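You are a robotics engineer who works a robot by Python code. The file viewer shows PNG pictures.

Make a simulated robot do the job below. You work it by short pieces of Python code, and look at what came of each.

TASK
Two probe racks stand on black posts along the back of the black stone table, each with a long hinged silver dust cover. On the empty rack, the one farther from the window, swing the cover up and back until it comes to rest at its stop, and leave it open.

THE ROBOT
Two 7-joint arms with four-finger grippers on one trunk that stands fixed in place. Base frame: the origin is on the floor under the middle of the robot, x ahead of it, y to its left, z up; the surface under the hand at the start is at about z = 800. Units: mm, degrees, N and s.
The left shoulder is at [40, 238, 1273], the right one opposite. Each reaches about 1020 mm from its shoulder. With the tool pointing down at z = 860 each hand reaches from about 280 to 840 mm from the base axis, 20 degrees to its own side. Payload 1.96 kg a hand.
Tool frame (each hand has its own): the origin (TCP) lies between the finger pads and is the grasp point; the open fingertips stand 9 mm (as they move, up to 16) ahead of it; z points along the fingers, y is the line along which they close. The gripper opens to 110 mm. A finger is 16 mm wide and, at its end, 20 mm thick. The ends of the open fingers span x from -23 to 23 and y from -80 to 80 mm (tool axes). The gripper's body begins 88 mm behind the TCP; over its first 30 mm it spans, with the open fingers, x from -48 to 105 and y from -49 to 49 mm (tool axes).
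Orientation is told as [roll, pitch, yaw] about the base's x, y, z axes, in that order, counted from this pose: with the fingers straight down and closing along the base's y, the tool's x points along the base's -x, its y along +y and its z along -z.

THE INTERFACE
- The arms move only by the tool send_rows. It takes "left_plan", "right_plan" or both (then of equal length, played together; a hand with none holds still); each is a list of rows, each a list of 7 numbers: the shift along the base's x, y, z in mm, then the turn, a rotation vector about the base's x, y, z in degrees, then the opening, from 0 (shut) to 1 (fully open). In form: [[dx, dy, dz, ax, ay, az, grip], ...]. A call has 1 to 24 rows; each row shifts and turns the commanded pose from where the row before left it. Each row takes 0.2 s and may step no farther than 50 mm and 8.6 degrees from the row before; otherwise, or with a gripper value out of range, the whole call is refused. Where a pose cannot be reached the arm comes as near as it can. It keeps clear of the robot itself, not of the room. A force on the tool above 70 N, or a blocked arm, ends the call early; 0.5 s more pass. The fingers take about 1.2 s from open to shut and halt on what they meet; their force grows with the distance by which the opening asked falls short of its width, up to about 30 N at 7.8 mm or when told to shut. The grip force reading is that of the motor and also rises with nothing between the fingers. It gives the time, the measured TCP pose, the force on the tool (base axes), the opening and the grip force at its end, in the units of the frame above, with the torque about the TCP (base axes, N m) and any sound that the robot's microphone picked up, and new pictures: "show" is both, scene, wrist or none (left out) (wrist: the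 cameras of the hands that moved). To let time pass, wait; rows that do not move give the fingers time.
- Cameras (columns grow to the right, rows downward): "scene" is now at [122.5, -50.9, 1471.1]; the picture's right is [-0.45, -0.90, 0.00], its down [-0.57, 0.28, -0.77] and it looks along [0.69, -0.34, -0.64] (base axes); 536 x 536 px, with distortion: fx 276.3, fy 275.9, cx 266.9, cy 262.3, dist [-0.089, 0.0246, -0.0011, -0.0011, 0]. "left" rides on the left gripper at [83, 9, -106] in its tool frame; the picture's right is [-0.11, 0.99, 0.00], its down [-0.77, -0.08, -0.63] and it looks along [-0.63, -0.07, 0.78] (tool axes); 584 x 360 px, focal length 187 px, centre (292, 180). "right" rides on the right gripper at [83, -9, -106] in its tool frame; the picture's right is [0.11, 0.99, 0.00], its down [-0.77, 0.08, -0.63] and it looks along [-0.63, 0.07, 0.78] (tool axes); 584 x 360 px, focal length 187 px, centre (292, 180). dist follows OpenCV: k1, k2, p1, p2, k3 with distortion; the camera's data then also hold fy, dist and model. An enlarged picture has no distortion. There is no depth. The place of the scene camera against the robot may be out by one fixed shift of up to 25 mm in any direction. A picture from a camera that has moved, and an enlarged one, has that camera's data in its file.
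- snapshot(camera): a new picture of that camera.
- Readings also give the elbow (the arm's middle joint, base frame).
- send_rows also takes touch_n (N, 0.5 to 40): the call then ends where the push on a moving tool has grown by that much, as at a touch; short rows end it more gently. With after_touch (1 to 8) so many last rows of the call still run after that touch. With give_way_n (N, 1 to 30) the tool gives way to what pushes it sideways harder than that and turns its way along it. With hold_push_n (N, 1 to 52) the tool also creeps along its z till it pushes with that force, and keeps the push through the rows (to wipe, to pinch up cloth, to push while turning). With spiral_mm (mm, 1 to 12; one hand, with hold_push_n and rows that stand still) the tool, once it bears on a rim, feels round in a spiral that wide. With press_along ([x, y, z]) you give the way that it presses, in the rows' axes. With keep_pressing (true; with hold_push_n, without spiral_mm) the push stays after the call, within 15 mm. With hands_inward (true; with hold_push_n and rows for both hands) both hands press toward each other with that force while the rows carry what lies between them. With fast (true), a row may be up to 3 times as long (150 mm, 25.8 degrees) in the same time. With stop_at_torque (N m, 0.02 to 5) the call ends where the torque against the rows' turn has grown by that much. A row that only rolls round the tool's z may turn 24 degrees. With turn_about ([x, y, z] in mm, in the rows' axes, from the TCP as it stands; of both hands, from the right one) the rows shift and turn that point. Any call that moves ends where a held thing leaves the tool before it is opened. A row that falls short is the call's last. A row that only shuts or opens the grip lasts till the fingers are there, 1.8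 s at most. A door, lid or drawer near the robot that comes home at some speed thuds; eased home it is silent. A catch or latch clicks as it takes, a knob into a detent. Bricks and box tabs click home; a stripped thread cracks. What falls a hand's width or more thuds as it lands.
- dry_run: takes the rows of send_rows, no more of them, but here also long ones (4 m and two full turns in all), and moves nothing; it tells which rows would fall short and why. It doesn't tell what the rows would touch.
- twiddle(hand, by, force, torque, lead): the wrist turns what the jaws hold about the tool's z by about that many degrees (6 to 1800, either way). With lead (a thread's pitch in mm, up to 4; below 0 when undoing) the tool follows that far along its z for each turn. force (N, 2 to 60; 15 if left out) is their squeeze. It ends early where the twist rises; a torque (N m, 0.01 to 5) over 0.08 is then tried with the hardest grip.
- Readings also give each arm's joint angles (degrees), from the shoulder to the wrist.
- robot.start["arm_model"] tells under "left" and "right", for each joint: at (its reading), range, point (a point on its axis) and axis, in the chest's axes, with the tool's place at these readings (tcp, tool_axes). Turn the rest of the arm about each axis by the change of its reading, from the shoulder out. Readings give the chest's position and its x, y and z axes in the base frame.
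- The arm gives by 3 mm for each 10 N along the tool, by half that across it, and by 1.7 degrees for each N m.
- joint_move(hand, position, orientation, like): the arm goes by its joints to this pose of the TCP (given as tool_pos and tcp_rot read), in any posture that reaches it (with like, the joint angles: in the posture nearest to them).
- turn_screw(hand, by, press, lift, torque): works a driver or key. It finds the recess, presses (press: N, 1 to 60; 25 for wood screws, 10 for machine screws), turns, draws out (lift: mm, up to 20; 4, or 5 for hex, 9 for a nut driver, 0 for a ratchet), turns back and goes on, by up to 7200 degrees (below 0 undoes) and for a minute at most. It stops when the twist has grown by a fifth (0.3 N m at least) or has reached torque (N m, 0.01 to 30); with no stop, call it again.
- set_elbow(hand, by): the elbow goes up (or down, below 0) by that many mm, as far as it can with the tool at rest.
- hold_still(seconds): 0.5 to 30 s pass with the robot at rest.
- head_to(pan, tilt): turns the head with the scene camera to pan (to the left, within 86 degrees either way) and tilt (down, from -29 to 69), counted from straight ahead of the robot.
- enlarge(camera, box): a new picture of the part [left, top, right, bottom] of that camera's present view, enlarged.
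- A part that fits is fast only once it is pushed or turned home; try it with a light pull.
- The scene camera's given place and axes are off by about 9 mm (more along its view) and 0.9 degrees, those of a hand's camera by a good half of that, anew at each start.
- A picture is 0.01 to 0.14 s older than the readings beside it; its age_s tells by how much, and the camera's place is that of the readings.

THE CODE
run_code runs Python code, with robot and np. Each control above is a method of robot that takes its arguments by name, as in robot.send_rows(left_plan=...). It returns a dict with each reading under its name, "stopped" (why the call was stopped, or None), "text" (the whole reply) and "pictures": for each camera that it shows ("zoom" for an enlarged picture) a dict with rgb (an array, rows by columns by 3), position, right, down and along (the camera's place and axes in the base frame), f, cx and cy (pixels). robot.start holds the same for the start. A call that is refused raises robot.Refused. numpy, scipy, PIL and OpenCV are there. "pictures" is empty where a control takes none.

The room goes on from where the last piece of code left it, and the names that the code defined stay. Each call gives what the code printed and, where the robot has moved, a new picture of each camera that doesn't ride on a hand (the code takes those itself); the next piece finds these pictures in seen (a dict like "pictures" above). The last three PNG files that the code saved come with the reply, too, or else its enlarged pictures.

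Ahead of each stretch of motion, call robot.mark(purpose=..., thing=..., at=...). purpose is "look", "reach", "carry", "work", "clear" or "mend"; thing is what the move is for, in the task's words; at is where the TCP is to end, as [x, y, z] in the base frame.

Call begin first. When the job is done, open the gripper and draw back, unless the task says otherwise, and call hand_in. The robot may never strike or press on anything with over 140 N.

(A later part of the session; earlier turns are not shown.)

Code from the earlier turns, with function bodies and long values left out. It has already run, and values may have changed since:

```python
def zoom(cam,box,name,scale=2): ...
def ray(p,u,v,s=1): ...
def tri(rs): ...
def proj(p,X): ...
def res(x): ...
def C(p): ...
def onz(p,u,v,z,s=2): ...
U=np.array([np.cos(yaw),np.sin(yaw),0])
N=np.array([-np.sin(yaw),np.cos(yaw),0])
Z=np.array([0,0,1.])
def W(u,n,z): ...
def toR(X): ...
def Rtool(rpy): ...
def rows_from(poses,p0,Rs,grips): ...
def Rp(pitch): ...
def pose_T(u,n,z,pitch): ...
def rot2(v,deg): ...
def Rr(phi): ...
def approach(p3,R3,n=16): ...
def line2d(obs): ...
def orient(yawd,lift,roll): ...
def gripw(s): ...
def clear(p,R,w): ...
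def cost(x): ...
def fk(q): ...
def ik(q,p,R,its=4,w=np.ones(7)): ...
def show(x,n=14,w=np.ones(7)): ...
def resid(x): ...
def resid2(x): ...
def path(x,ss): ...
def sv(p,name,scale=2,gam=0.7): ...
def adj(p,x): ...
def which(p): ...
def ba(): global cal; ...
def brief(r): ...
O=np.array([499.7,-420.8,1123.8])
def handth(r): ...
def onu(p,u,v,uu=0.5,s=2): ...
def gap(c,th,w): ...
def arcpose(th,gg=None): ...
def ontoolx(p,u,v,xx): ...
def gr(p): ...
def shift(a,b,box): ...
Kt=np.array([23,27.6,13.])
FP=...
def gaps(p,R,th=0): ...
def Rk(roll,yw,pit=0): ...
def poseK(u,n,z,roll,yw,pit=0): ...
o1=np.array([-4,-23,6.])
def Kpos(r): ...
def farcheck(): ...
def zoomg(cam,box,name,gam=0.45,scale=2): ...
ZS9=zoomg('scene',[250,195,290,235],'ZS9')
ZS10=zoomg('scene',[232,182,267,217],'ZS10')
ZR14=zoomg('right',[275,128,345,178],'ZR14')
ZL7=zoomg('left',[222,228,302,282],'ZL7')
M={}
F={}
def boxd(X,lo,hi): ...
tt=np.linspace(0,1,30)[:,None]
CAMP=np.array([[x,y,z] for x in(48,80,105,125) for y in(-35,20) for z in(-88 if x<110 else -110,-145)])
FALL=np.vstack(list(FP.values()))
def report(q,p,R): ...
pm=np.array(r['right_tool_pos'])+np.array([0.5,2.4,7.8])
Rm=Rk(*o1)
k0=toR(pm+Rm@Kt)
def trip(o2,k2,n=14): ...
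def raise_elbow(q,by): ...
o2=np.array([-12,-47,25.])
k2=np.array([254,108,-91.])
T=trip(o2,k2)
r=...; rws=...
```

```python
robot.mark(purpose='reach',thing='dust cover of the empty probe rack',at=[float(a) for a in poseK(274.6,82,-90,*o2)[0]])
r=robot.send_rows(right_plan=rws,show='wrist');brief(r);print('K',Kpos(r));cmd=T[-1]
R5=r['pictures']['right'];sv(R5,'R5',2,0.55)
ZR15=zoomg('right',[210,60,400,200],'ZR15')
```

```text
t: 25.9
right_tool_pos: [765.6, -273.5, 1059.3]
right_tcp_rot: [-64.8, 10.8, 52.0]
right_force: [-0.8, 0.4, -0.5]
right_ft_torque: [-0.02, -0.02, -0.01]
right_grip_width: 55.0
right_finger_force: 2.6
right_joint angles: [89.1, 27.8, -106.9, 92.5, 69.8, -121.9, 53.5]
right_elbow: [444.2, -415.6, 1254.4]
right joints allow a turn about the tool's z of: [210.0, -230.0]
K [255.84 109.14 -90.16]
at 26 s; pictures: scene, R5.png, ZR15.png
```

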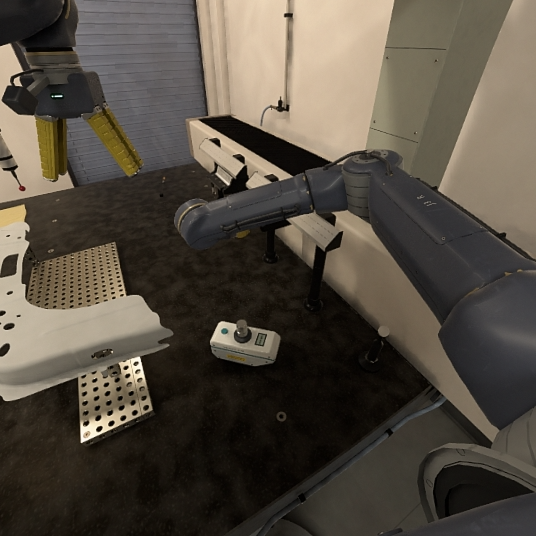

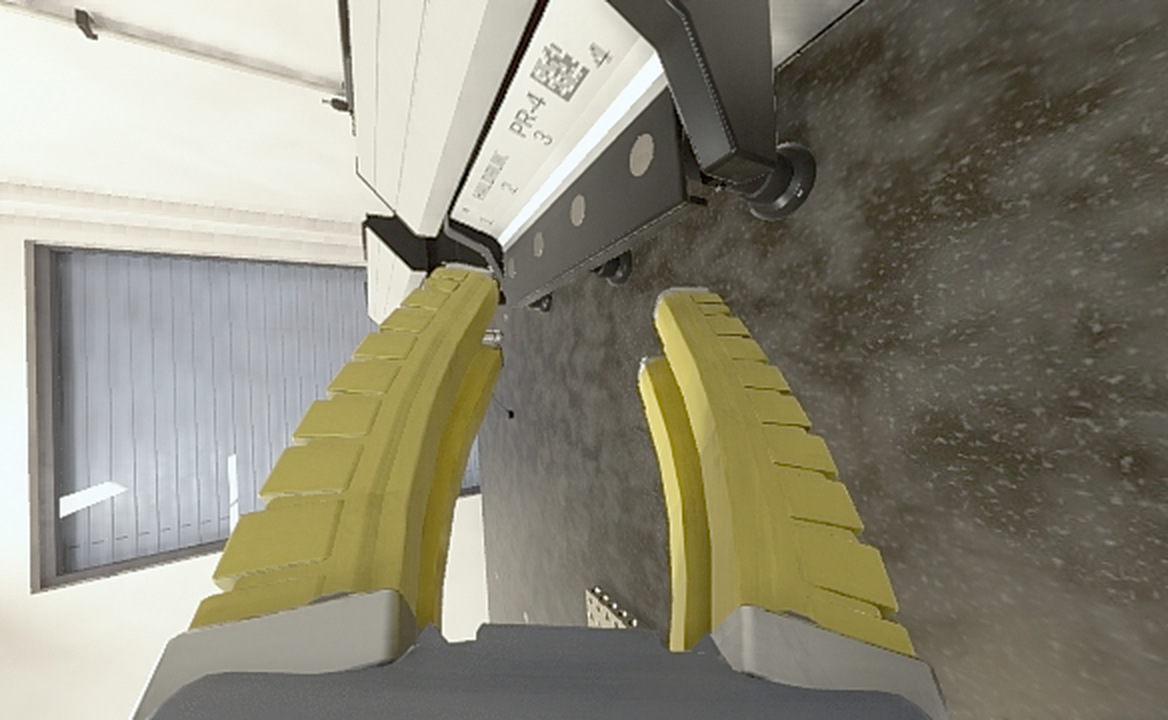

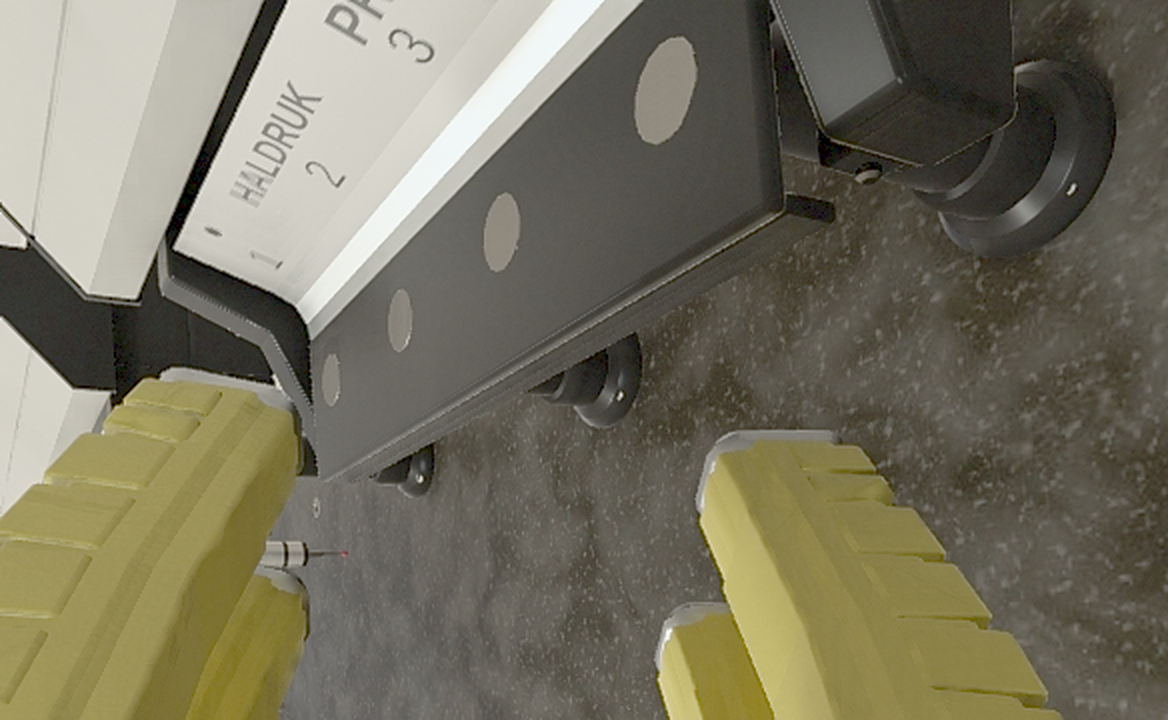

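```python
for k,v in {'flap_nt':[(ZS9,226,785),(ZR15,778,212)],'flap_nb':[(ZS9,228,857),(ZR15,833,221)],'cheek_t':[(ZS9,343,863),(ZR15,903,83)],'cheek_b':[(ZS9,343,995),(ZR15,1015,118)],
 'd4':[(ZS9,323,676),(ZR15,666,90)],'d3':[(ZS9,157,520),(ZR15,502,232)],'d1':[(ZS10,396,661),(ZR15,331,379)],'pin0':[(ZS9,273,893),(ZR15,866,177)]}.items():
    X,e=tri([ray(C(p),u,w,2) for p,u,w in v]);print(k,toR(X),e,M.get(k))
def onn(p,u,v,nn):
    o,d=ray(C(p),u,v,2);k=(nn-(o-O)@N)/(d@N);return toR(o+k*d)
for p,uv in ((ZS9,(170,822)),(ZS9,(15,664)),(ZS10,(403,962)),(ZS10,(388,945)),(ZS10,(274,835)),(ZS10,(260,818)),(ZS10,(237,798))):print(onn(p,*uv,86.5))
nfar=F['fork1'][1]
for uv in ((528,184),(547,177),(555,182),(557,197),(570,207),(612,255),(632,247),(640,252),(654,275)):print('far',onn(ZL7,*uv,nfar)-F['top']+M['top'])
```

```text
flap_nt [226.26  94.77 -75.65] [1.09 1.09] [223.99  94.64 -73.51]
flap_nb [227.71  93.7  -85.5 ] [0.86 0.86] [223.56  94.79 -82.05]
cheek_t [215.49  86.27 -82.09] [0.83 0.83] [210.87  87.97 -78.41]
cheek_b [213.71  87.38 -97.08] [0.8 0.8] [210.59  88.16 -94.16]
d4 [244.42  72.19 -78.15] [0.24 0.24] [237.29  75.73 -72.63]
d3 [288.64  69.78 -80.94] [0.52 0.52] [275.96  75.54 -72.87]
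d1 [351.3  76.2 -72.9] [0.17 0.17] [352.86  75.09 -73.15]
pin0 [228.22  87.71 -92.09] [0.55 0.55] None
[253.4   86.5  -96.92]
[291.22  86.5  -96.42]
[330.62  86.5  -97.22]
[334.37  86.5  -96.95]
[363.86  86.5  -97.42]
[367.52  86.5  -97.01]
[373.71  86.5  -97.4 ]
far [245.74  86.72 -88.71]
far [252.38  86.72 -94.46]
far [255.71  86.72 -94.85]
far [257.36  86.72 -91.37]
far [262.92  86.72 -91.51]
far [282.08  86.72 -87.81]
far [289.75  86.72 -94.21]
far [293.3   86.72 -94.61]
far [300.29  86.72 -91.48]
at 26 s; pictures: none, as the robot has not moved
```

```python
for k,v in {'flap_nt':[(ZS9,226,785),(ZR15,778,212),(ZR14,524,622)],'flap_nb':[(ZS9,228,857),(ZR15,833,221),(ZR14,596,630)],'d3':[(ZS9,157,520),(ZR15,502,232),(ZR14,448,384)]}.items():
    X,e=tri([ray(C(p),u,w,2) for p,u,w in v]);print(k,toR(X),e)
pm=np.array(r['right_tool_pos']);Rm=Rtool(r['right_tcp_rot'])
ks=[(260,104,-93),(267,95,-95.5),(272,87,-96),(274.6,83,-94),(274.6,83,-90),(274.6,83.5,-86),(274.6,84,-82),(274.6,84.5,-78),(274.6,85,-74)]
ps_=[poseK(*k,*o2) for k in ks];rws=rows_from(ps_,pm,Rm,[54/110]*24)
robot.mark(purpose='work',thing='dust cover of the empty probe rack',at=[float(a) for a in poseK(274.6,56,-40,*o2)[0]])
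r=robot.send_rows(right_plan=rws,touch_n=6,show='wrist');brief(r);print('K',Kpos(r));cmd=ps_[-1]
R6=r['pictures']['right'];sv(R6,'R6',2,0.55)
ZR16=zoomg('right',[210,60,400,200],'ZR16')
```

```text
flap_nt [225.21  95.21 -74.23] [1.   1.38 0.94]
flap_nb [225.1   95.15 -82.69] [1.09 1.01 0.65]
d3 [276.84  75.76 -73.28] [0.62 0.7  0.72]
t: 28.9
right_tool_pos: [785.1, -297.8, 1066.9]
right_tcp_rot: [-64.2, 10.9, 51.2]
right_force: [-0.3, 2.6, 1.7]
right_ft_torque: [0.04, 0.04, -0.03]
right_grip_width: 55.0
right_finger_force: 3.0
right_joint angles: [89.5, 28.8, -105.8, 88.7, 67.4, -117.0, 47.6]
right_elbow: [442.6, -424.4, 1260.6]
right joints allow a turn about the tool's z of: [220.0, -230.0]
stopped in row 9 (right hand): the force on the tool changed by as much as was asked; the commanded pose now lies on the row's line, as far along as the tool got
K [273.21  84.11 -82.51]
at 29 s; pictures: scene, R6.png, ZR16.png
```

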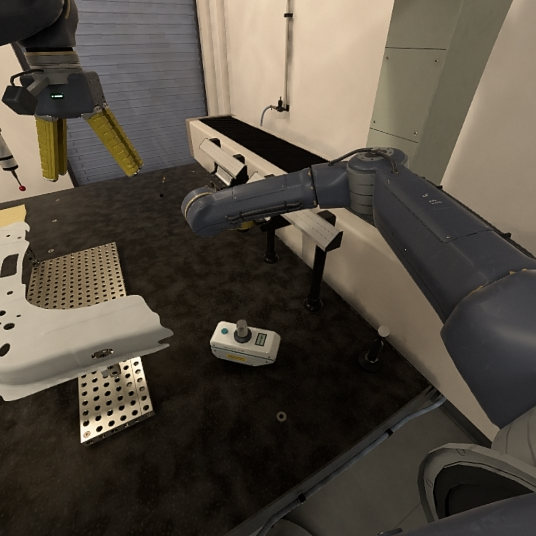

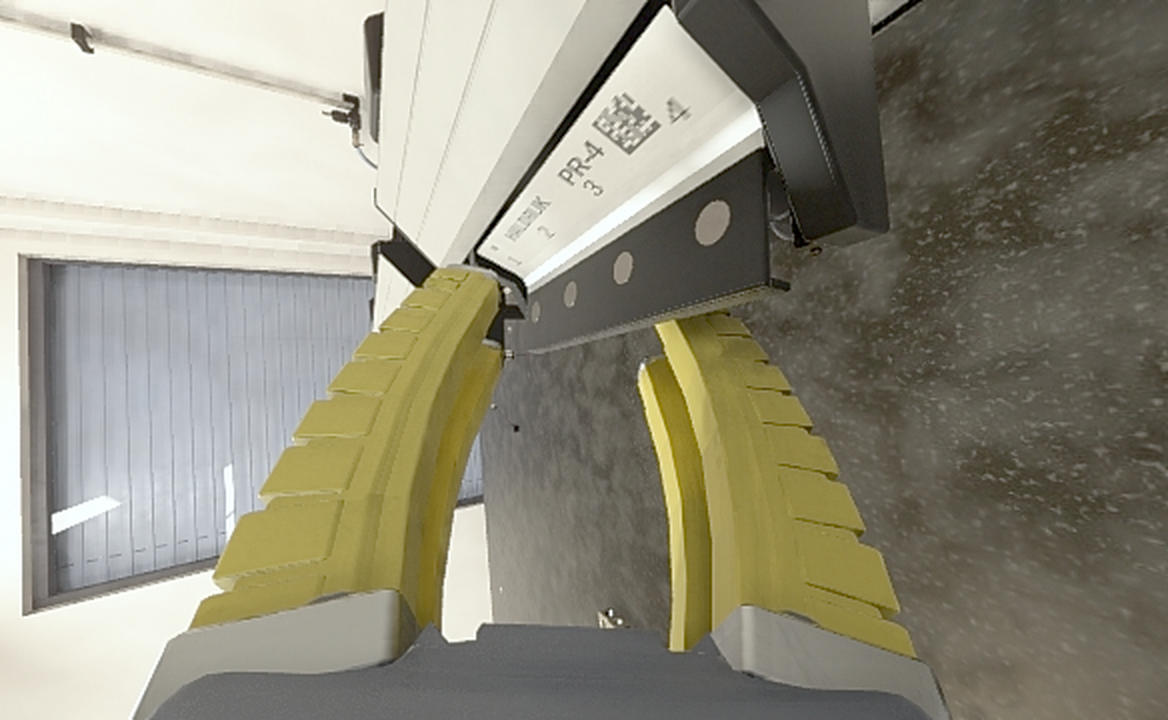

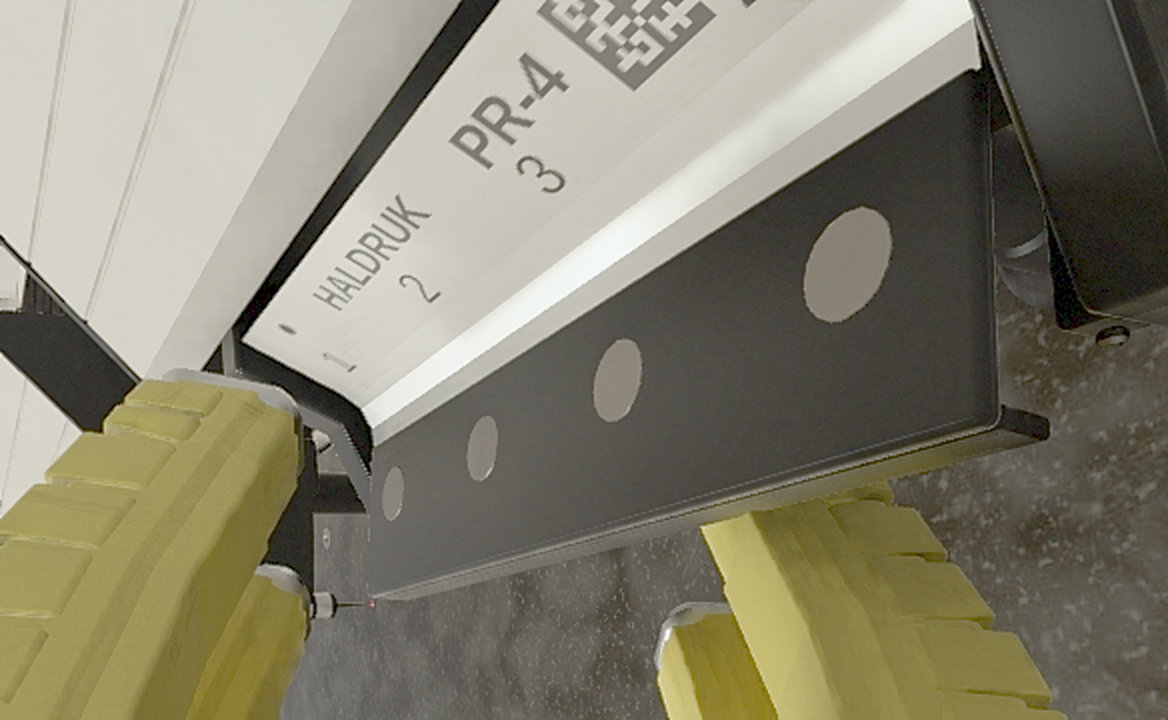

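```python
for nm,uu,a,b in (('flap top',225,(778,212),(996,428)),('lip bot',225,(833,221),(1048,438)),('lab top far',366,(173,248),(243,340)),('lab l3 far',366,(297,306),(362,410)),('lab bot far',366,(311,340),(374,447)),('d4',237.5,(666,90),(848,264)),('d3',276.3,(502,232),(618,380)),('pin',222.5,(866,177),(1113,338)),('flap far',366,(318,480),(368,598))):
    print(nm,onu(ZR15,*a,uu=uu),onu(ZR16,*b,uu=uu))
print('lab bot near',onu(ZR16,979,67,uu=225),onu(R5,672,88,uu=225),'lab top near',onu(R6,668,7,uu=225))
pt=np.array(r['right_tool_pos']);Rt=Rtool(r['right_tcp_rot'])
for X in ([23,27.6,15],[7,27.6,15],[23,48,13],[7,48,13],[-7,27.6,15],[23,-27.6,15],[23,-48,13],[23,-55,-20]):print(X,toR(pt+Rt@np.array(X)))
print(report(np.array(r['right_joint angles']),pt,Rt))
print([toR(pt+Rt@c).round(0) for c in CAMP])
L1=robot.snapshot(camera='left')['pictures']['left'];sv(L1,'L1',2,0.6)
ZL10=zoomg('left',[40,100,300,260],'ZL10',0.6)
ZS12=zoomg('scene',[200,160,350,280],'ZS12',0.6)
```

```text
flap top [ 96.77 -74.21] [100.14 -64.57]
lip bot [ 96.41 -82.08] [100.67 -71.72]
lab top far [ 45.8  -45.31] [ 45.97 -43.89]
lab l3 far [ 55.32 -71.62] [ 58.8  -67.89]
lab bot far [ 62.88 -74.33] [ 66.66 -69.88]
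d4 [ 77.68 -72.2 ] [ 81.28 -64.61]
d3 [ 76.79 -73.06] [ 80.17 -66.55]
pin [ 92.47 -84.68] [ 92.18 -79.01]
flap far [ 95.07 -73.58] [ 98.66 -65.64]
lab bot near [ 68.88 -68.27] [ 66.69 -73.17] lab top near [ 48.   -43.21]
[23, 27.6, 15] [274.43  82.77 -83.36]
[7, 27.6, 15] [285.03  94.37 -86.39]
[23, 48, 13] [ 264.32   87.53 -100.54]
[7, 48, 13] [ 274.91   99.13 -103.57]
[-7, 27.6, 15] [294.3  104.52 -89.03]
[23, -27.6, 15] [298.51  73.51 -34.56]
[23, -48, 13] [306.19  71.42 -15.67]
[23, -55, -20] [289.13  92.29   4.62]
el [ 443. -423. 1261.] wr [ 637. -154. 1166.] fore 110 up 148 cam 47 fing-mod 0
[array([222., 123.,  21.]), array([188., 161.,  45.]), array([198., 132., -28.]), array([164., 170.,  -4.]), array([201., 100.,  27.]), array([167., 138.,  51.]), array([177., 109., -22.]), array([143., 147.,   3.]), array([185.,  82.,  32.]), array([150., 120.,  56.]), array([161.,  91., -17.]), array([126., 129.,   7.]), array([158.,  82.,  45.]), array([137., 105.,  60.]), array([134.,  91.,  -4.]), array([113., 114.,  11.])]
at 29 s; pictures: L1.png, ZL10.png, ZS12.png
```

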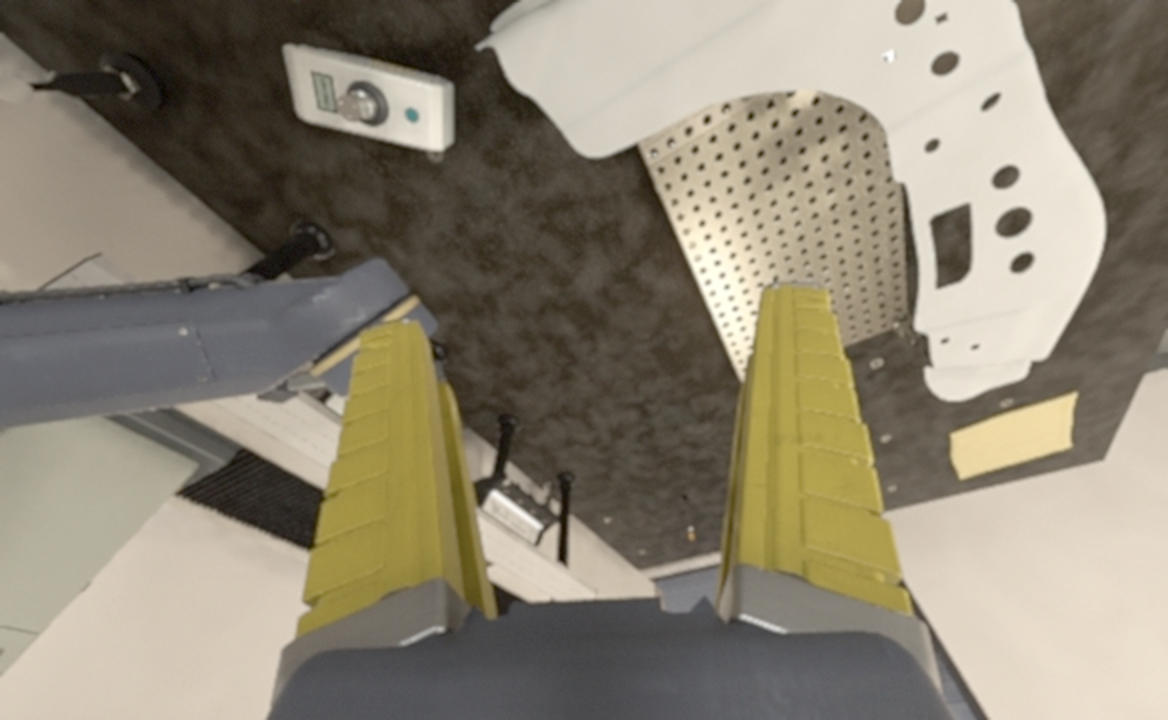

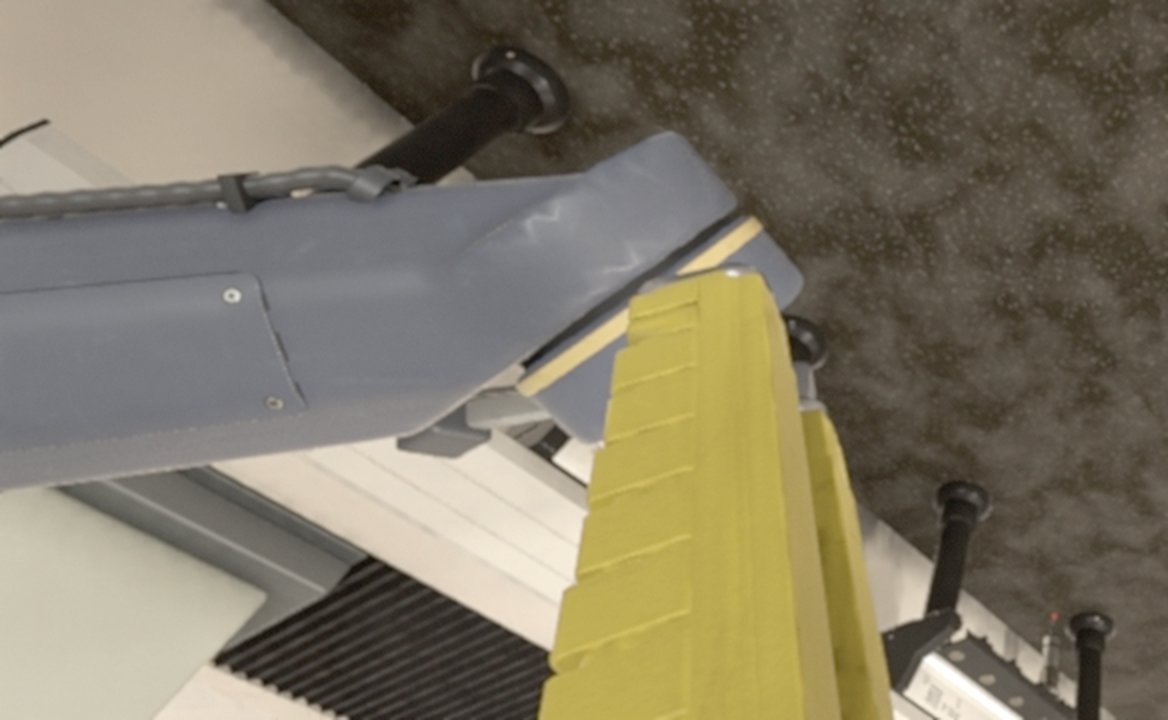

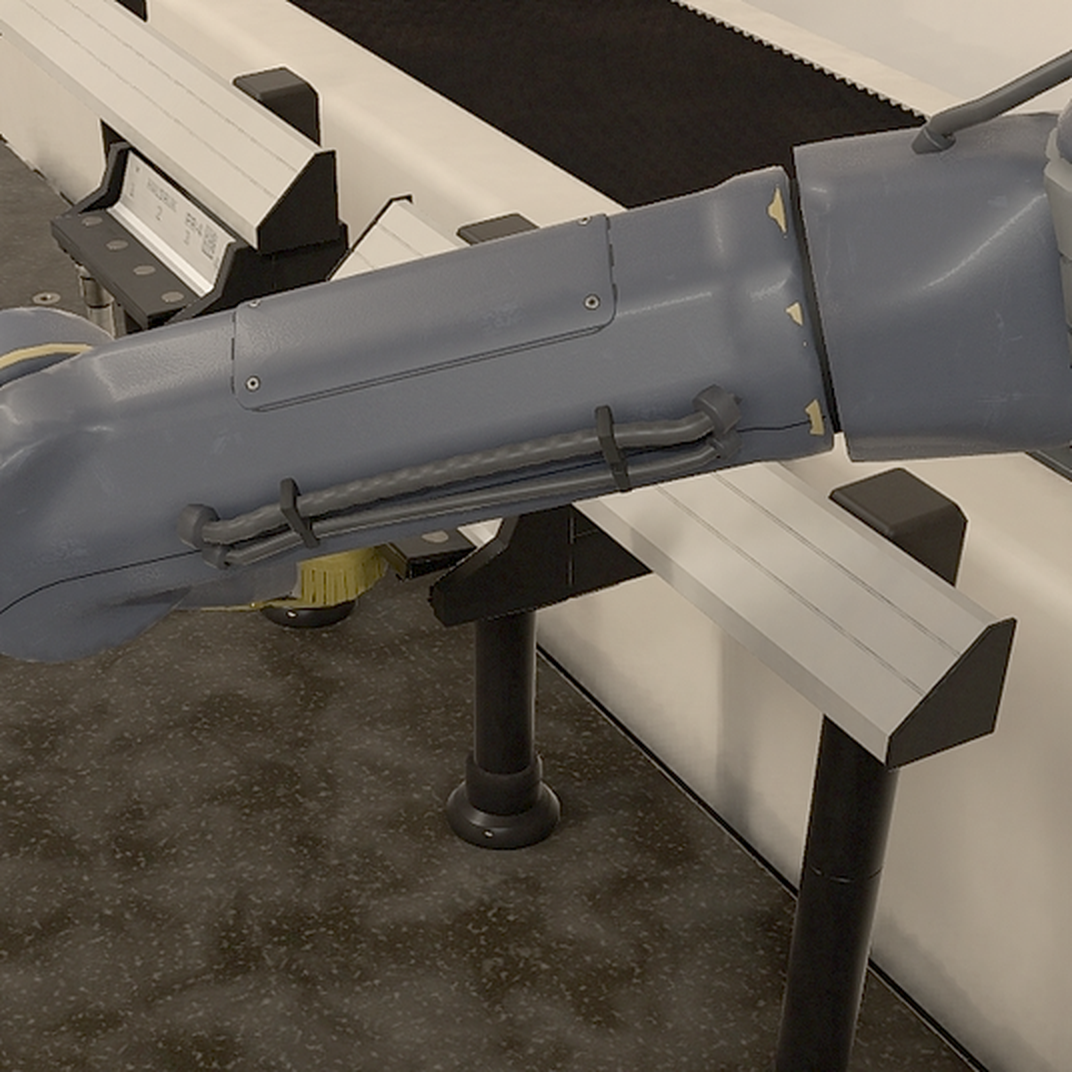

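```python
Hc=np.array([45,-46.])
def Karc(phi,rad,u=276): return (u,*(Hc+rot2([rad,0],phi)))
pm=np.array(r['right_tool_pos']);Rm=Rtool(r['right_tcp_rot'])
phis=list(np.linspace(-34,50,16))
ks=[(275.5,88,-81)]+[Karc(f,np.interp(f,[-34,-15,10],[55.5,53,50.5])) for f in phis]
ps_=[poseK(*k,*o2) for k in ks];rws=rows_from(ps_,pm,Rm,[54/110]*24)
d=robot.dry_run(right_plan=rws)['text'];print(d)
if d.startswith('every'):
    robot.mark(purpose='work',thing='dust cover of the empty probe rack',at=[float(a) for a in poseK(*Karc(90,56),*o2)[0]])
    r=robot.send_rows(right_plan=rws,touch_n=9,show='wrist');brief(r);print('K',Kpos(r),ks[-1]);cmd=ps_[-1]
    R7=r['pictures']['right'];sv(R7,'R7',2,0.55)
    ZR17=zoomg('right',[240,30,540,220],'ZR17')
    ZS13=zoomg('scene',[215,165,315,265],'ZS13',0.55)
```

```text
every row is in reach
t: 32.6
right_tool_pos: [786.5, -292.3, 1127.2]
right_tcp_rot: [-64.4, 10.6, 51.6]
right_force: [-1.0, -0.3, -4.5]
right_ft_torque: [0.05, -0.09, -0.04]
right_grip_width: 55.6
right_finger_force: 5.0
right_joint angles: [93.9, 29.3, -103.7, 90.3, 71.7, -119.8, 45.7]
right_elbow: [442.5, -429.0, 1290.7]
right joints allow a turn about the tool's z of: [220.0, -220.0]
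stopped in row 16 (right hand): the force on the tool changed by as much as was asked; the commanded pose now lies on the row's line, as far along as the tool got
K [275.27  89.4  -22.36] (276, np.float64(77.46077428917025), np.float64(-7.31475562249161))
at 33 s; pictures: scene, R7.png, ZR17.png, ZS13.png
```

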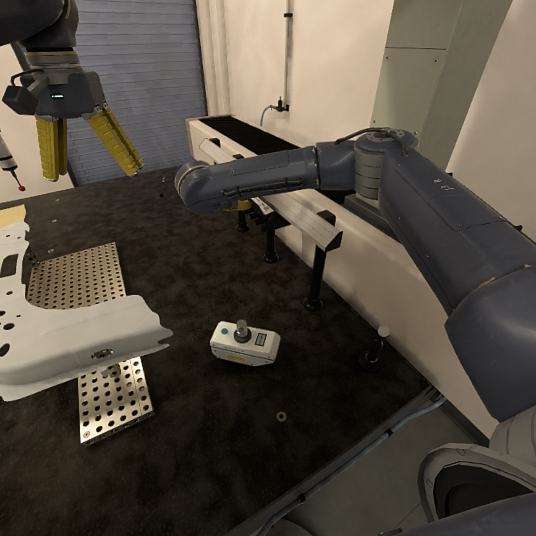

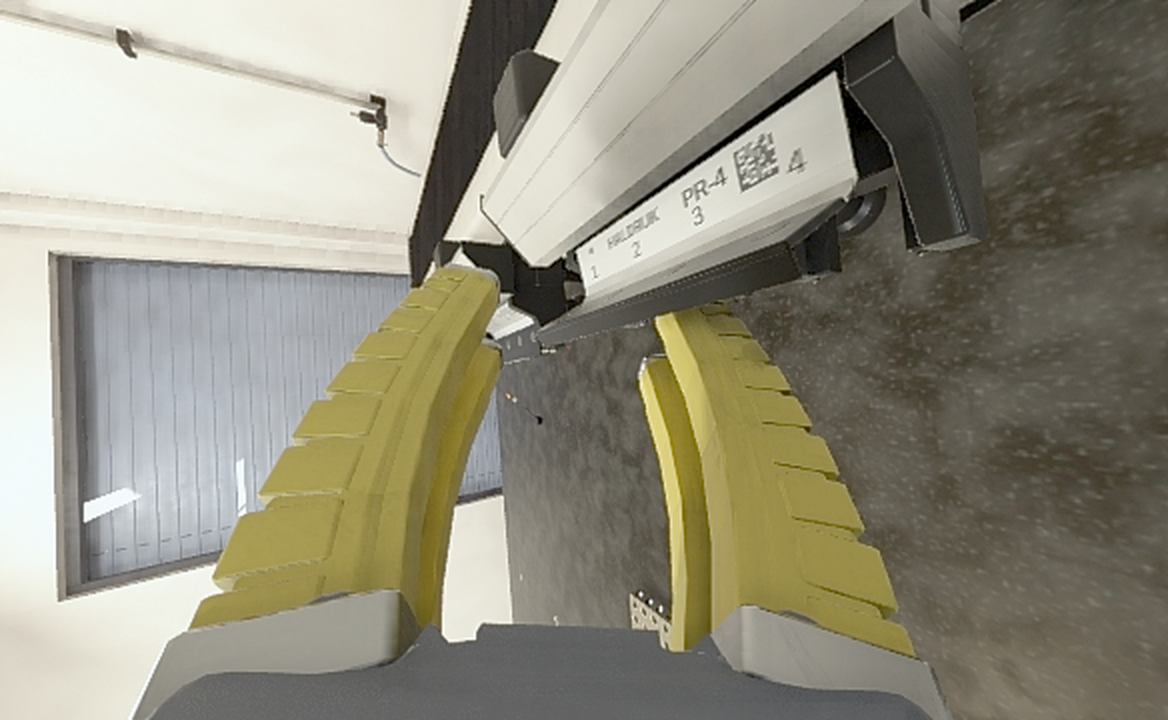

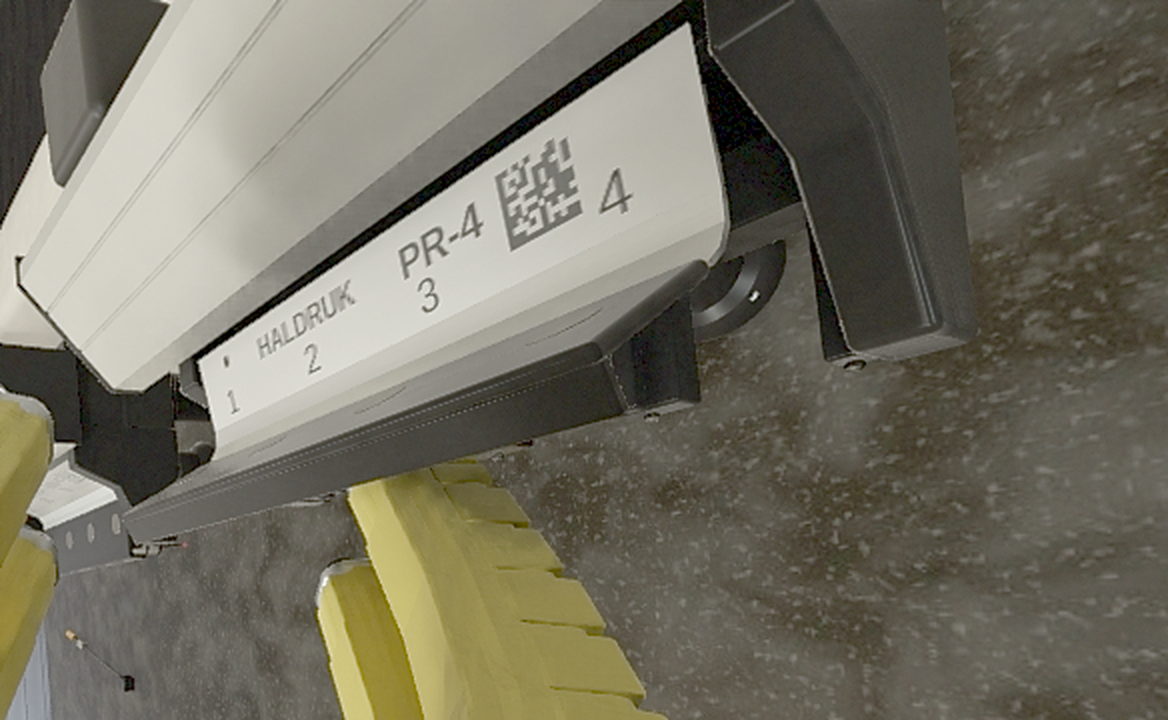

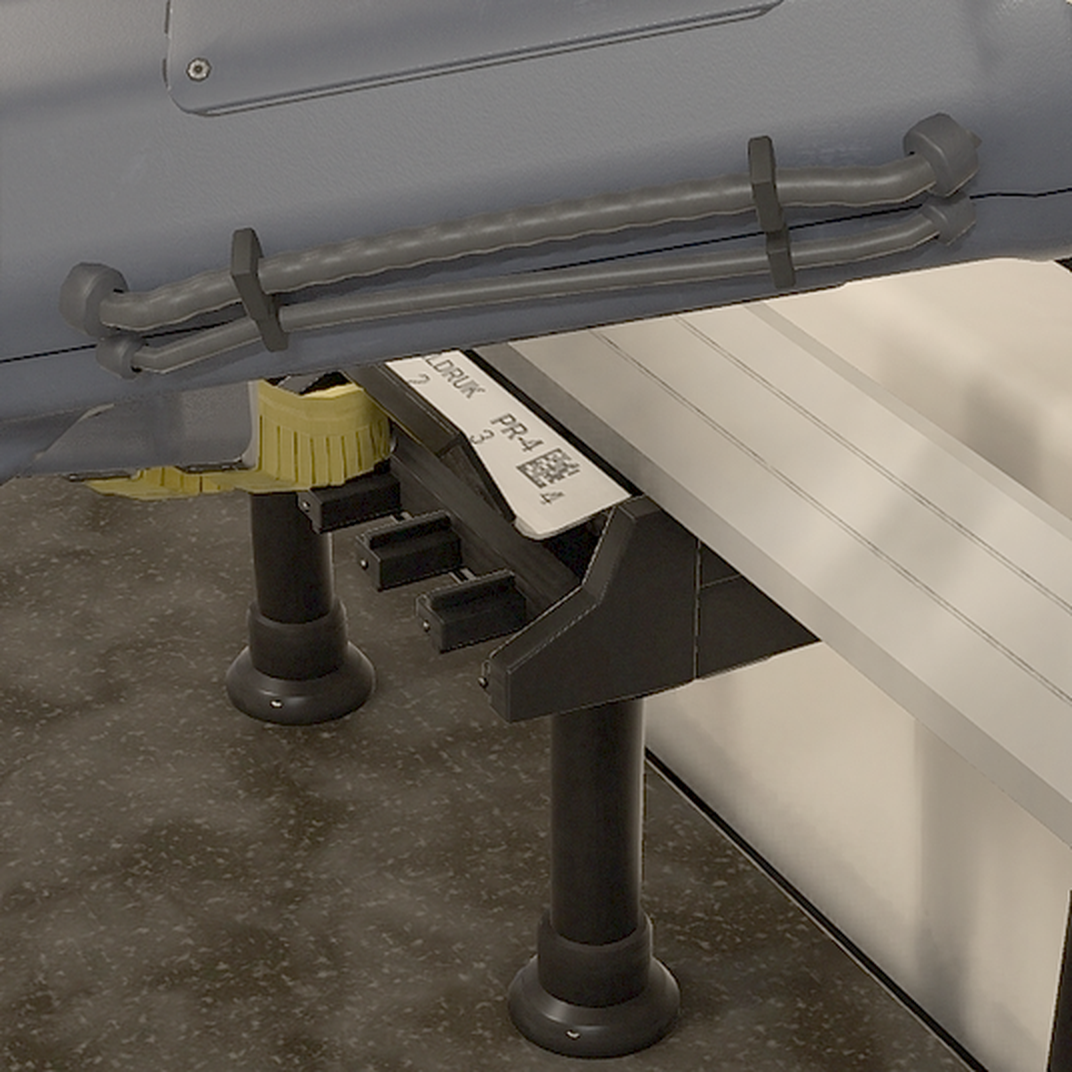

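```python
cur={}
for k,v in {'flap_nt':[(ZS13,461,432),(ZR17,599,353)],'flap_nb':[(ZS13,443,453),(ZR17,625,414)],'lab_bot':[(ZS13,513,519),(ZR17,708,264)],'lab_top':[(ZS13,633,494),(ZR17,690,22)],'cheek_t':[(ZS13,507,672),(ZR17,938,328)],'pin':[(ZS13,483,682),(ZR17,853,366)]}.items():
    X,e=tri([ray(C(p),u,w,2) for p,u,w in v]);cur[k]=toR(X);print(k,cur[k],e,onu(*v[0],uu=224),onu(*v[1],uu=224))
a0=np.array([onu(ZS9,226,785,uu=224),onu(ZS9,228,857,uu=224)]);print(a0)
print('far',onu(ZR17,199,360,uu=366),onu(ZR17,125,513,uu=366),onu(ZR17,136,543,uu=366))
```

```text
flap_nt [227.81  92.68 -15.88] [0.29 0.29] [ 94.34 -13.73] [95.   -9.05]
flap_nb [227.19  99.2  -19.66] [1.16 1.16] [ 99.53 -18.22] [101.62 -12.7 ]
lab_bot [227.86  77.44 -44.7 ] [0.09 0.09] [ 79.65 -42.25] [ 80.59 -35.76]
lab_top [227.14  41.66 -46.6 ] [0.03 0.03] [ 43.54 -44.58] [ 46.75 -39.04]
cheek_t [214.49  87.19 -81.07] [0.24 0.24] [ 81.76 -87.89] [  79.12 -121.08]
pin [227.81  87.47 -91.41] [0.35 0.35] [ 89.09 -88.79] [ 90.29 -78.36]
[[ 94.77 -74.03]
 [ 94.69 -82.9 ]]
far [ 43.83 -41.64] [ 91.08 -12.61] [ 99.82 -15.22]
at 33 s; pictures: none, as the robot has not moved
```

```python
Za=robot.enlarge(camera='scene',box=[240,190,290,240])['pictures']['zoom']
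d=(N*-0.5+Z*0.866)*3.5/2
r=robot.send_rows(right_plan=[[*map(float,d),0,0,0,54/110]]*2);brief(r);print('K',Kpos(r))
Zb=robot.enlarge(camera='scene',box=[240,190,290,240])['pictures']['zoom']
sv(Za,'Za',2,0.45);sv(Zb,'Zb',2,0.45)
ZR18=zoomg('right',[240,30,540,220],'ZR18')
```

```text
t: 33.2
right_tool_pos: [787.3, -292.7, 1128.2]
right_tcp_rot: [-64.3, 10.4, 51.7]
right_force: [-1.1, 2.8, -9.3]
right_ft_torque: [0.21, -0.22, -0.11]
right_grip_width: 56.6
right_finger_force: 7.6
right_joint angles: [93.9, 29.4, -103.6, 90.4, 71.7, -119.5, 45.6]
right_elbow: [440.0, -426.1, 1292.7]
right joints allow a turn about the tool's z of: [220.0, -220.0]
K [276.1   89.02 -21.45]
at 33 s; pictures: scene, Za.png, Zb.png, ZR18.png
```

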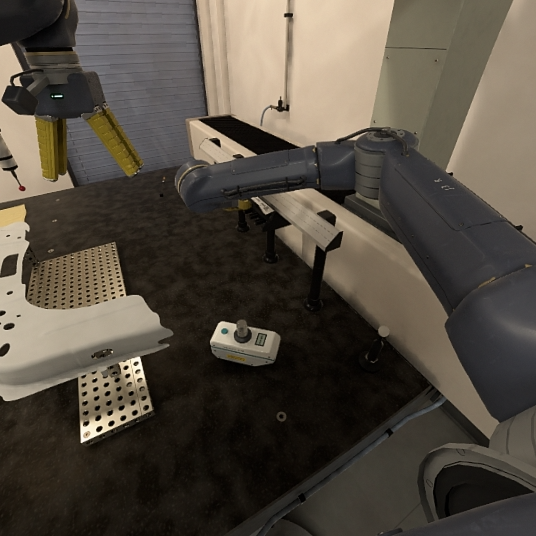

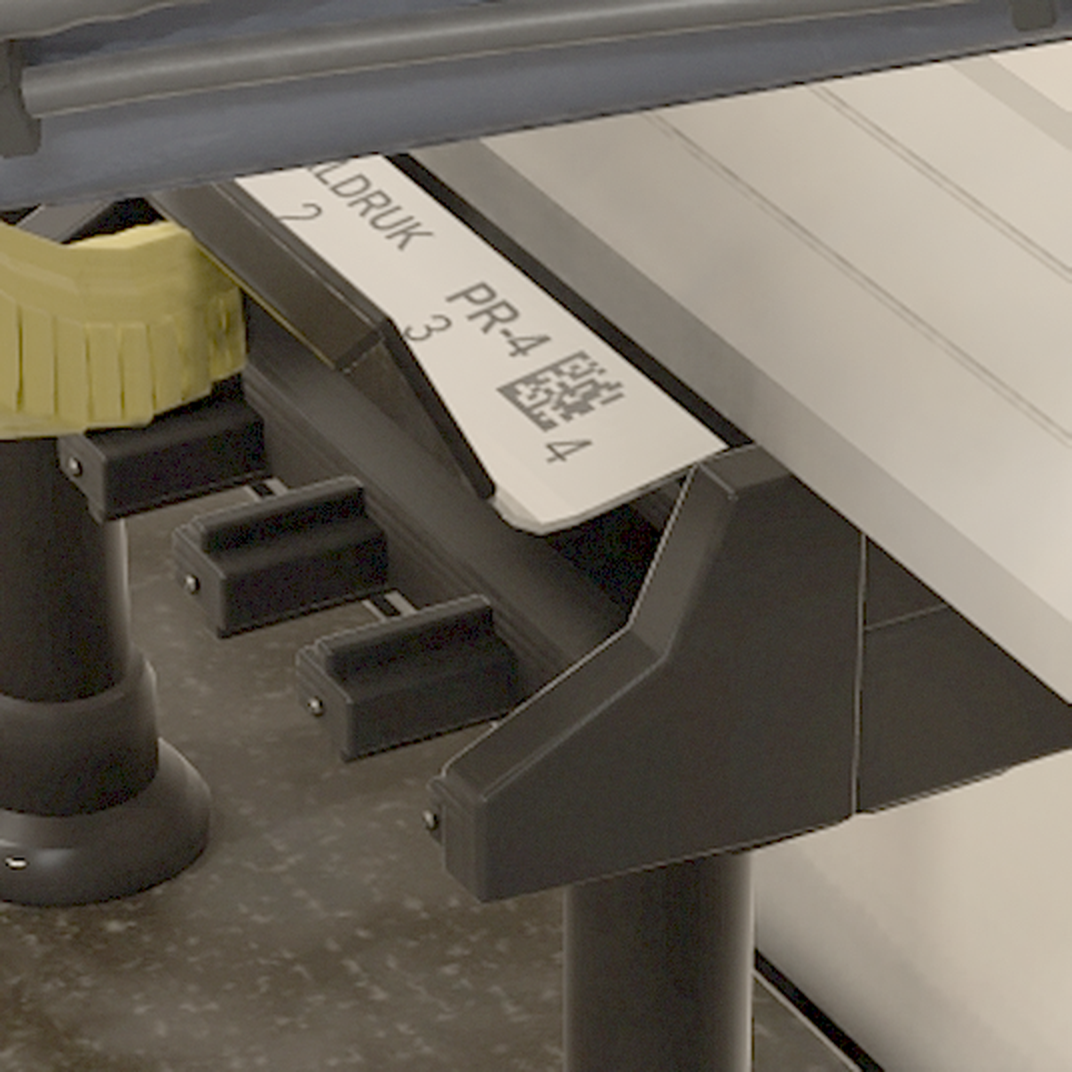

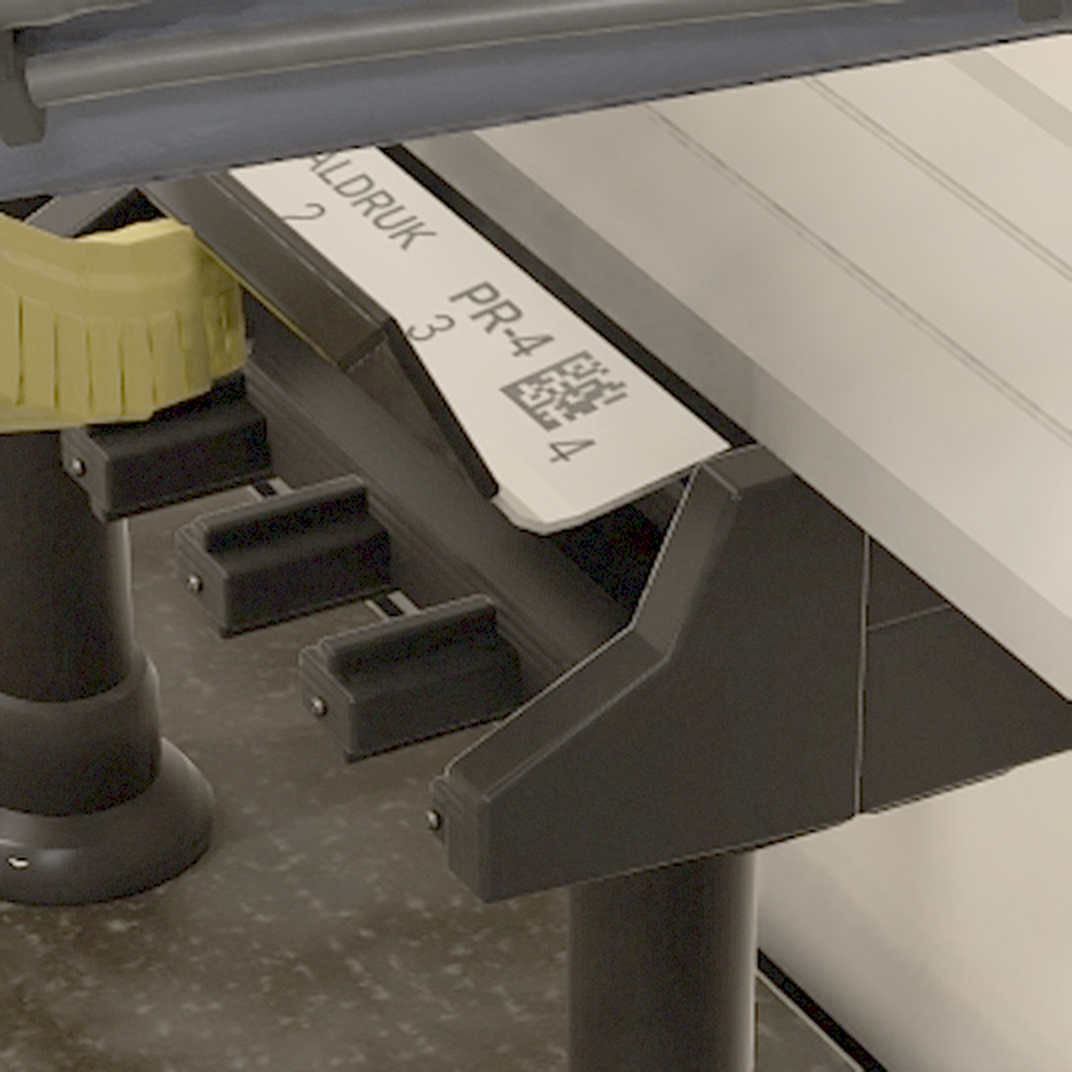

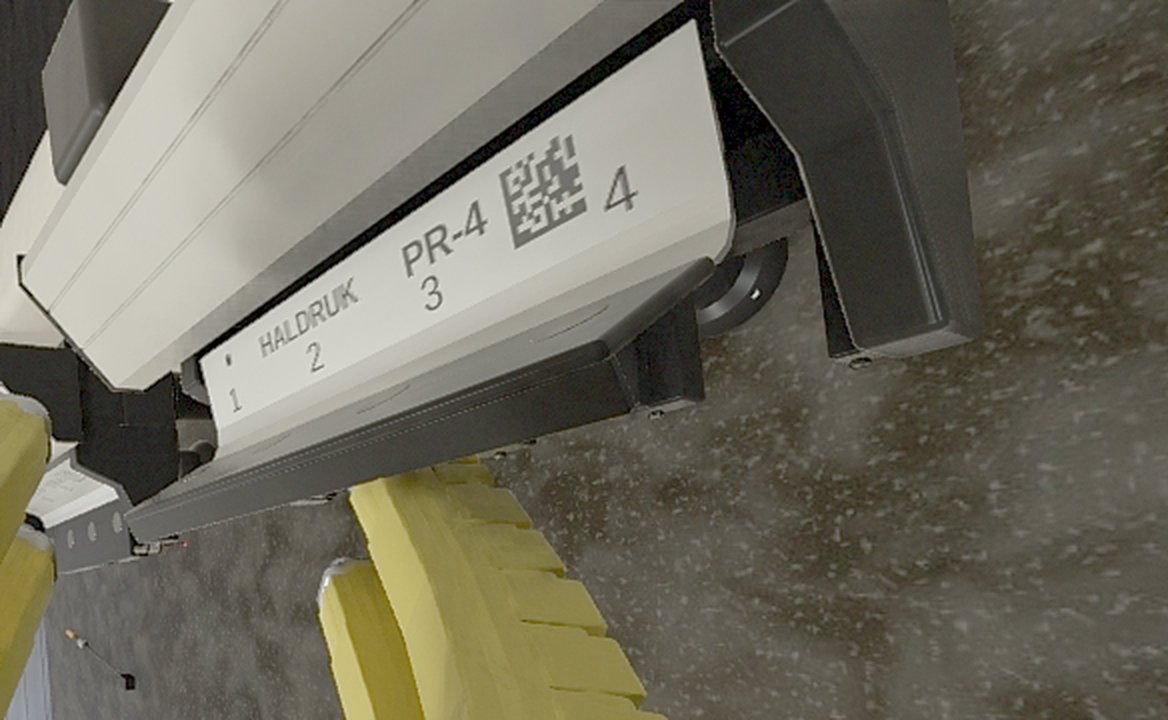

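```python
robot.mark(purpose='clear',thing='dust cover of the empty probe rack',at=[float(a) for a in poseK(185,175,-20,*o2)[0]])
d=(N*6.5-Z*14)/4
r=robot.send_rows(right_plan=[[*map(float,d),0,0,0,54/110]]*4);brief(r);print('K',Kpos(r))
Zc=robot.enlarge(camera='scene',box=[240,190,290,240])['pictures']['zoom'];sv(Zc,'Zc',2,0.45)
bx={'cheek':(205,370,270,460),'qr':(240,165,320,240),'flap corner':(180,140,215,185)}
for z in (Zb,Zc):print({k:shift(gr(Za),gr(z),b) for k,b in bx.items()})
ZR19=zoomg('right',[240,30,540,220],'ZR19')
```

```text
t: 34.4
right_tool_pos: [786.9, -287.8, 1116.9]
right_tcp_rot: [-64.5, 10.8, 52.2]
right_force: [0.2, -0.2, -0.2]
right_ft_torque: [-0.01, -0.03, -0.02]
right_grip_width: 54.9
right_finger_force: 3.1
right_joint angles: [93.0, 28.8, -103.9, 90.1, 70.8, -119.4, 45.7]
right_elbow: [444.2, -423.8, 1287.6]
right joints allow a turn about the tool's z of: [220.0, -220.0]
K [276.15  93.57 -32.56]
{'cheek': array([ 1.48, -0.03], dtype=float32), 'qr': array([ 1.61, -0.14], dtype=float32), 'flap corner': array([ 1.64, -0.16], dtype=float32)}
{'cheek': array([1.34, 0.09], dtype=float32), 'qr': array([1.54, 0.54], dtype=float32), 'flap corner': array([-0.07,  2.37], dtype=float32)}
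at 34 s; pictures: scene, Zc.png, ZR19.png
```

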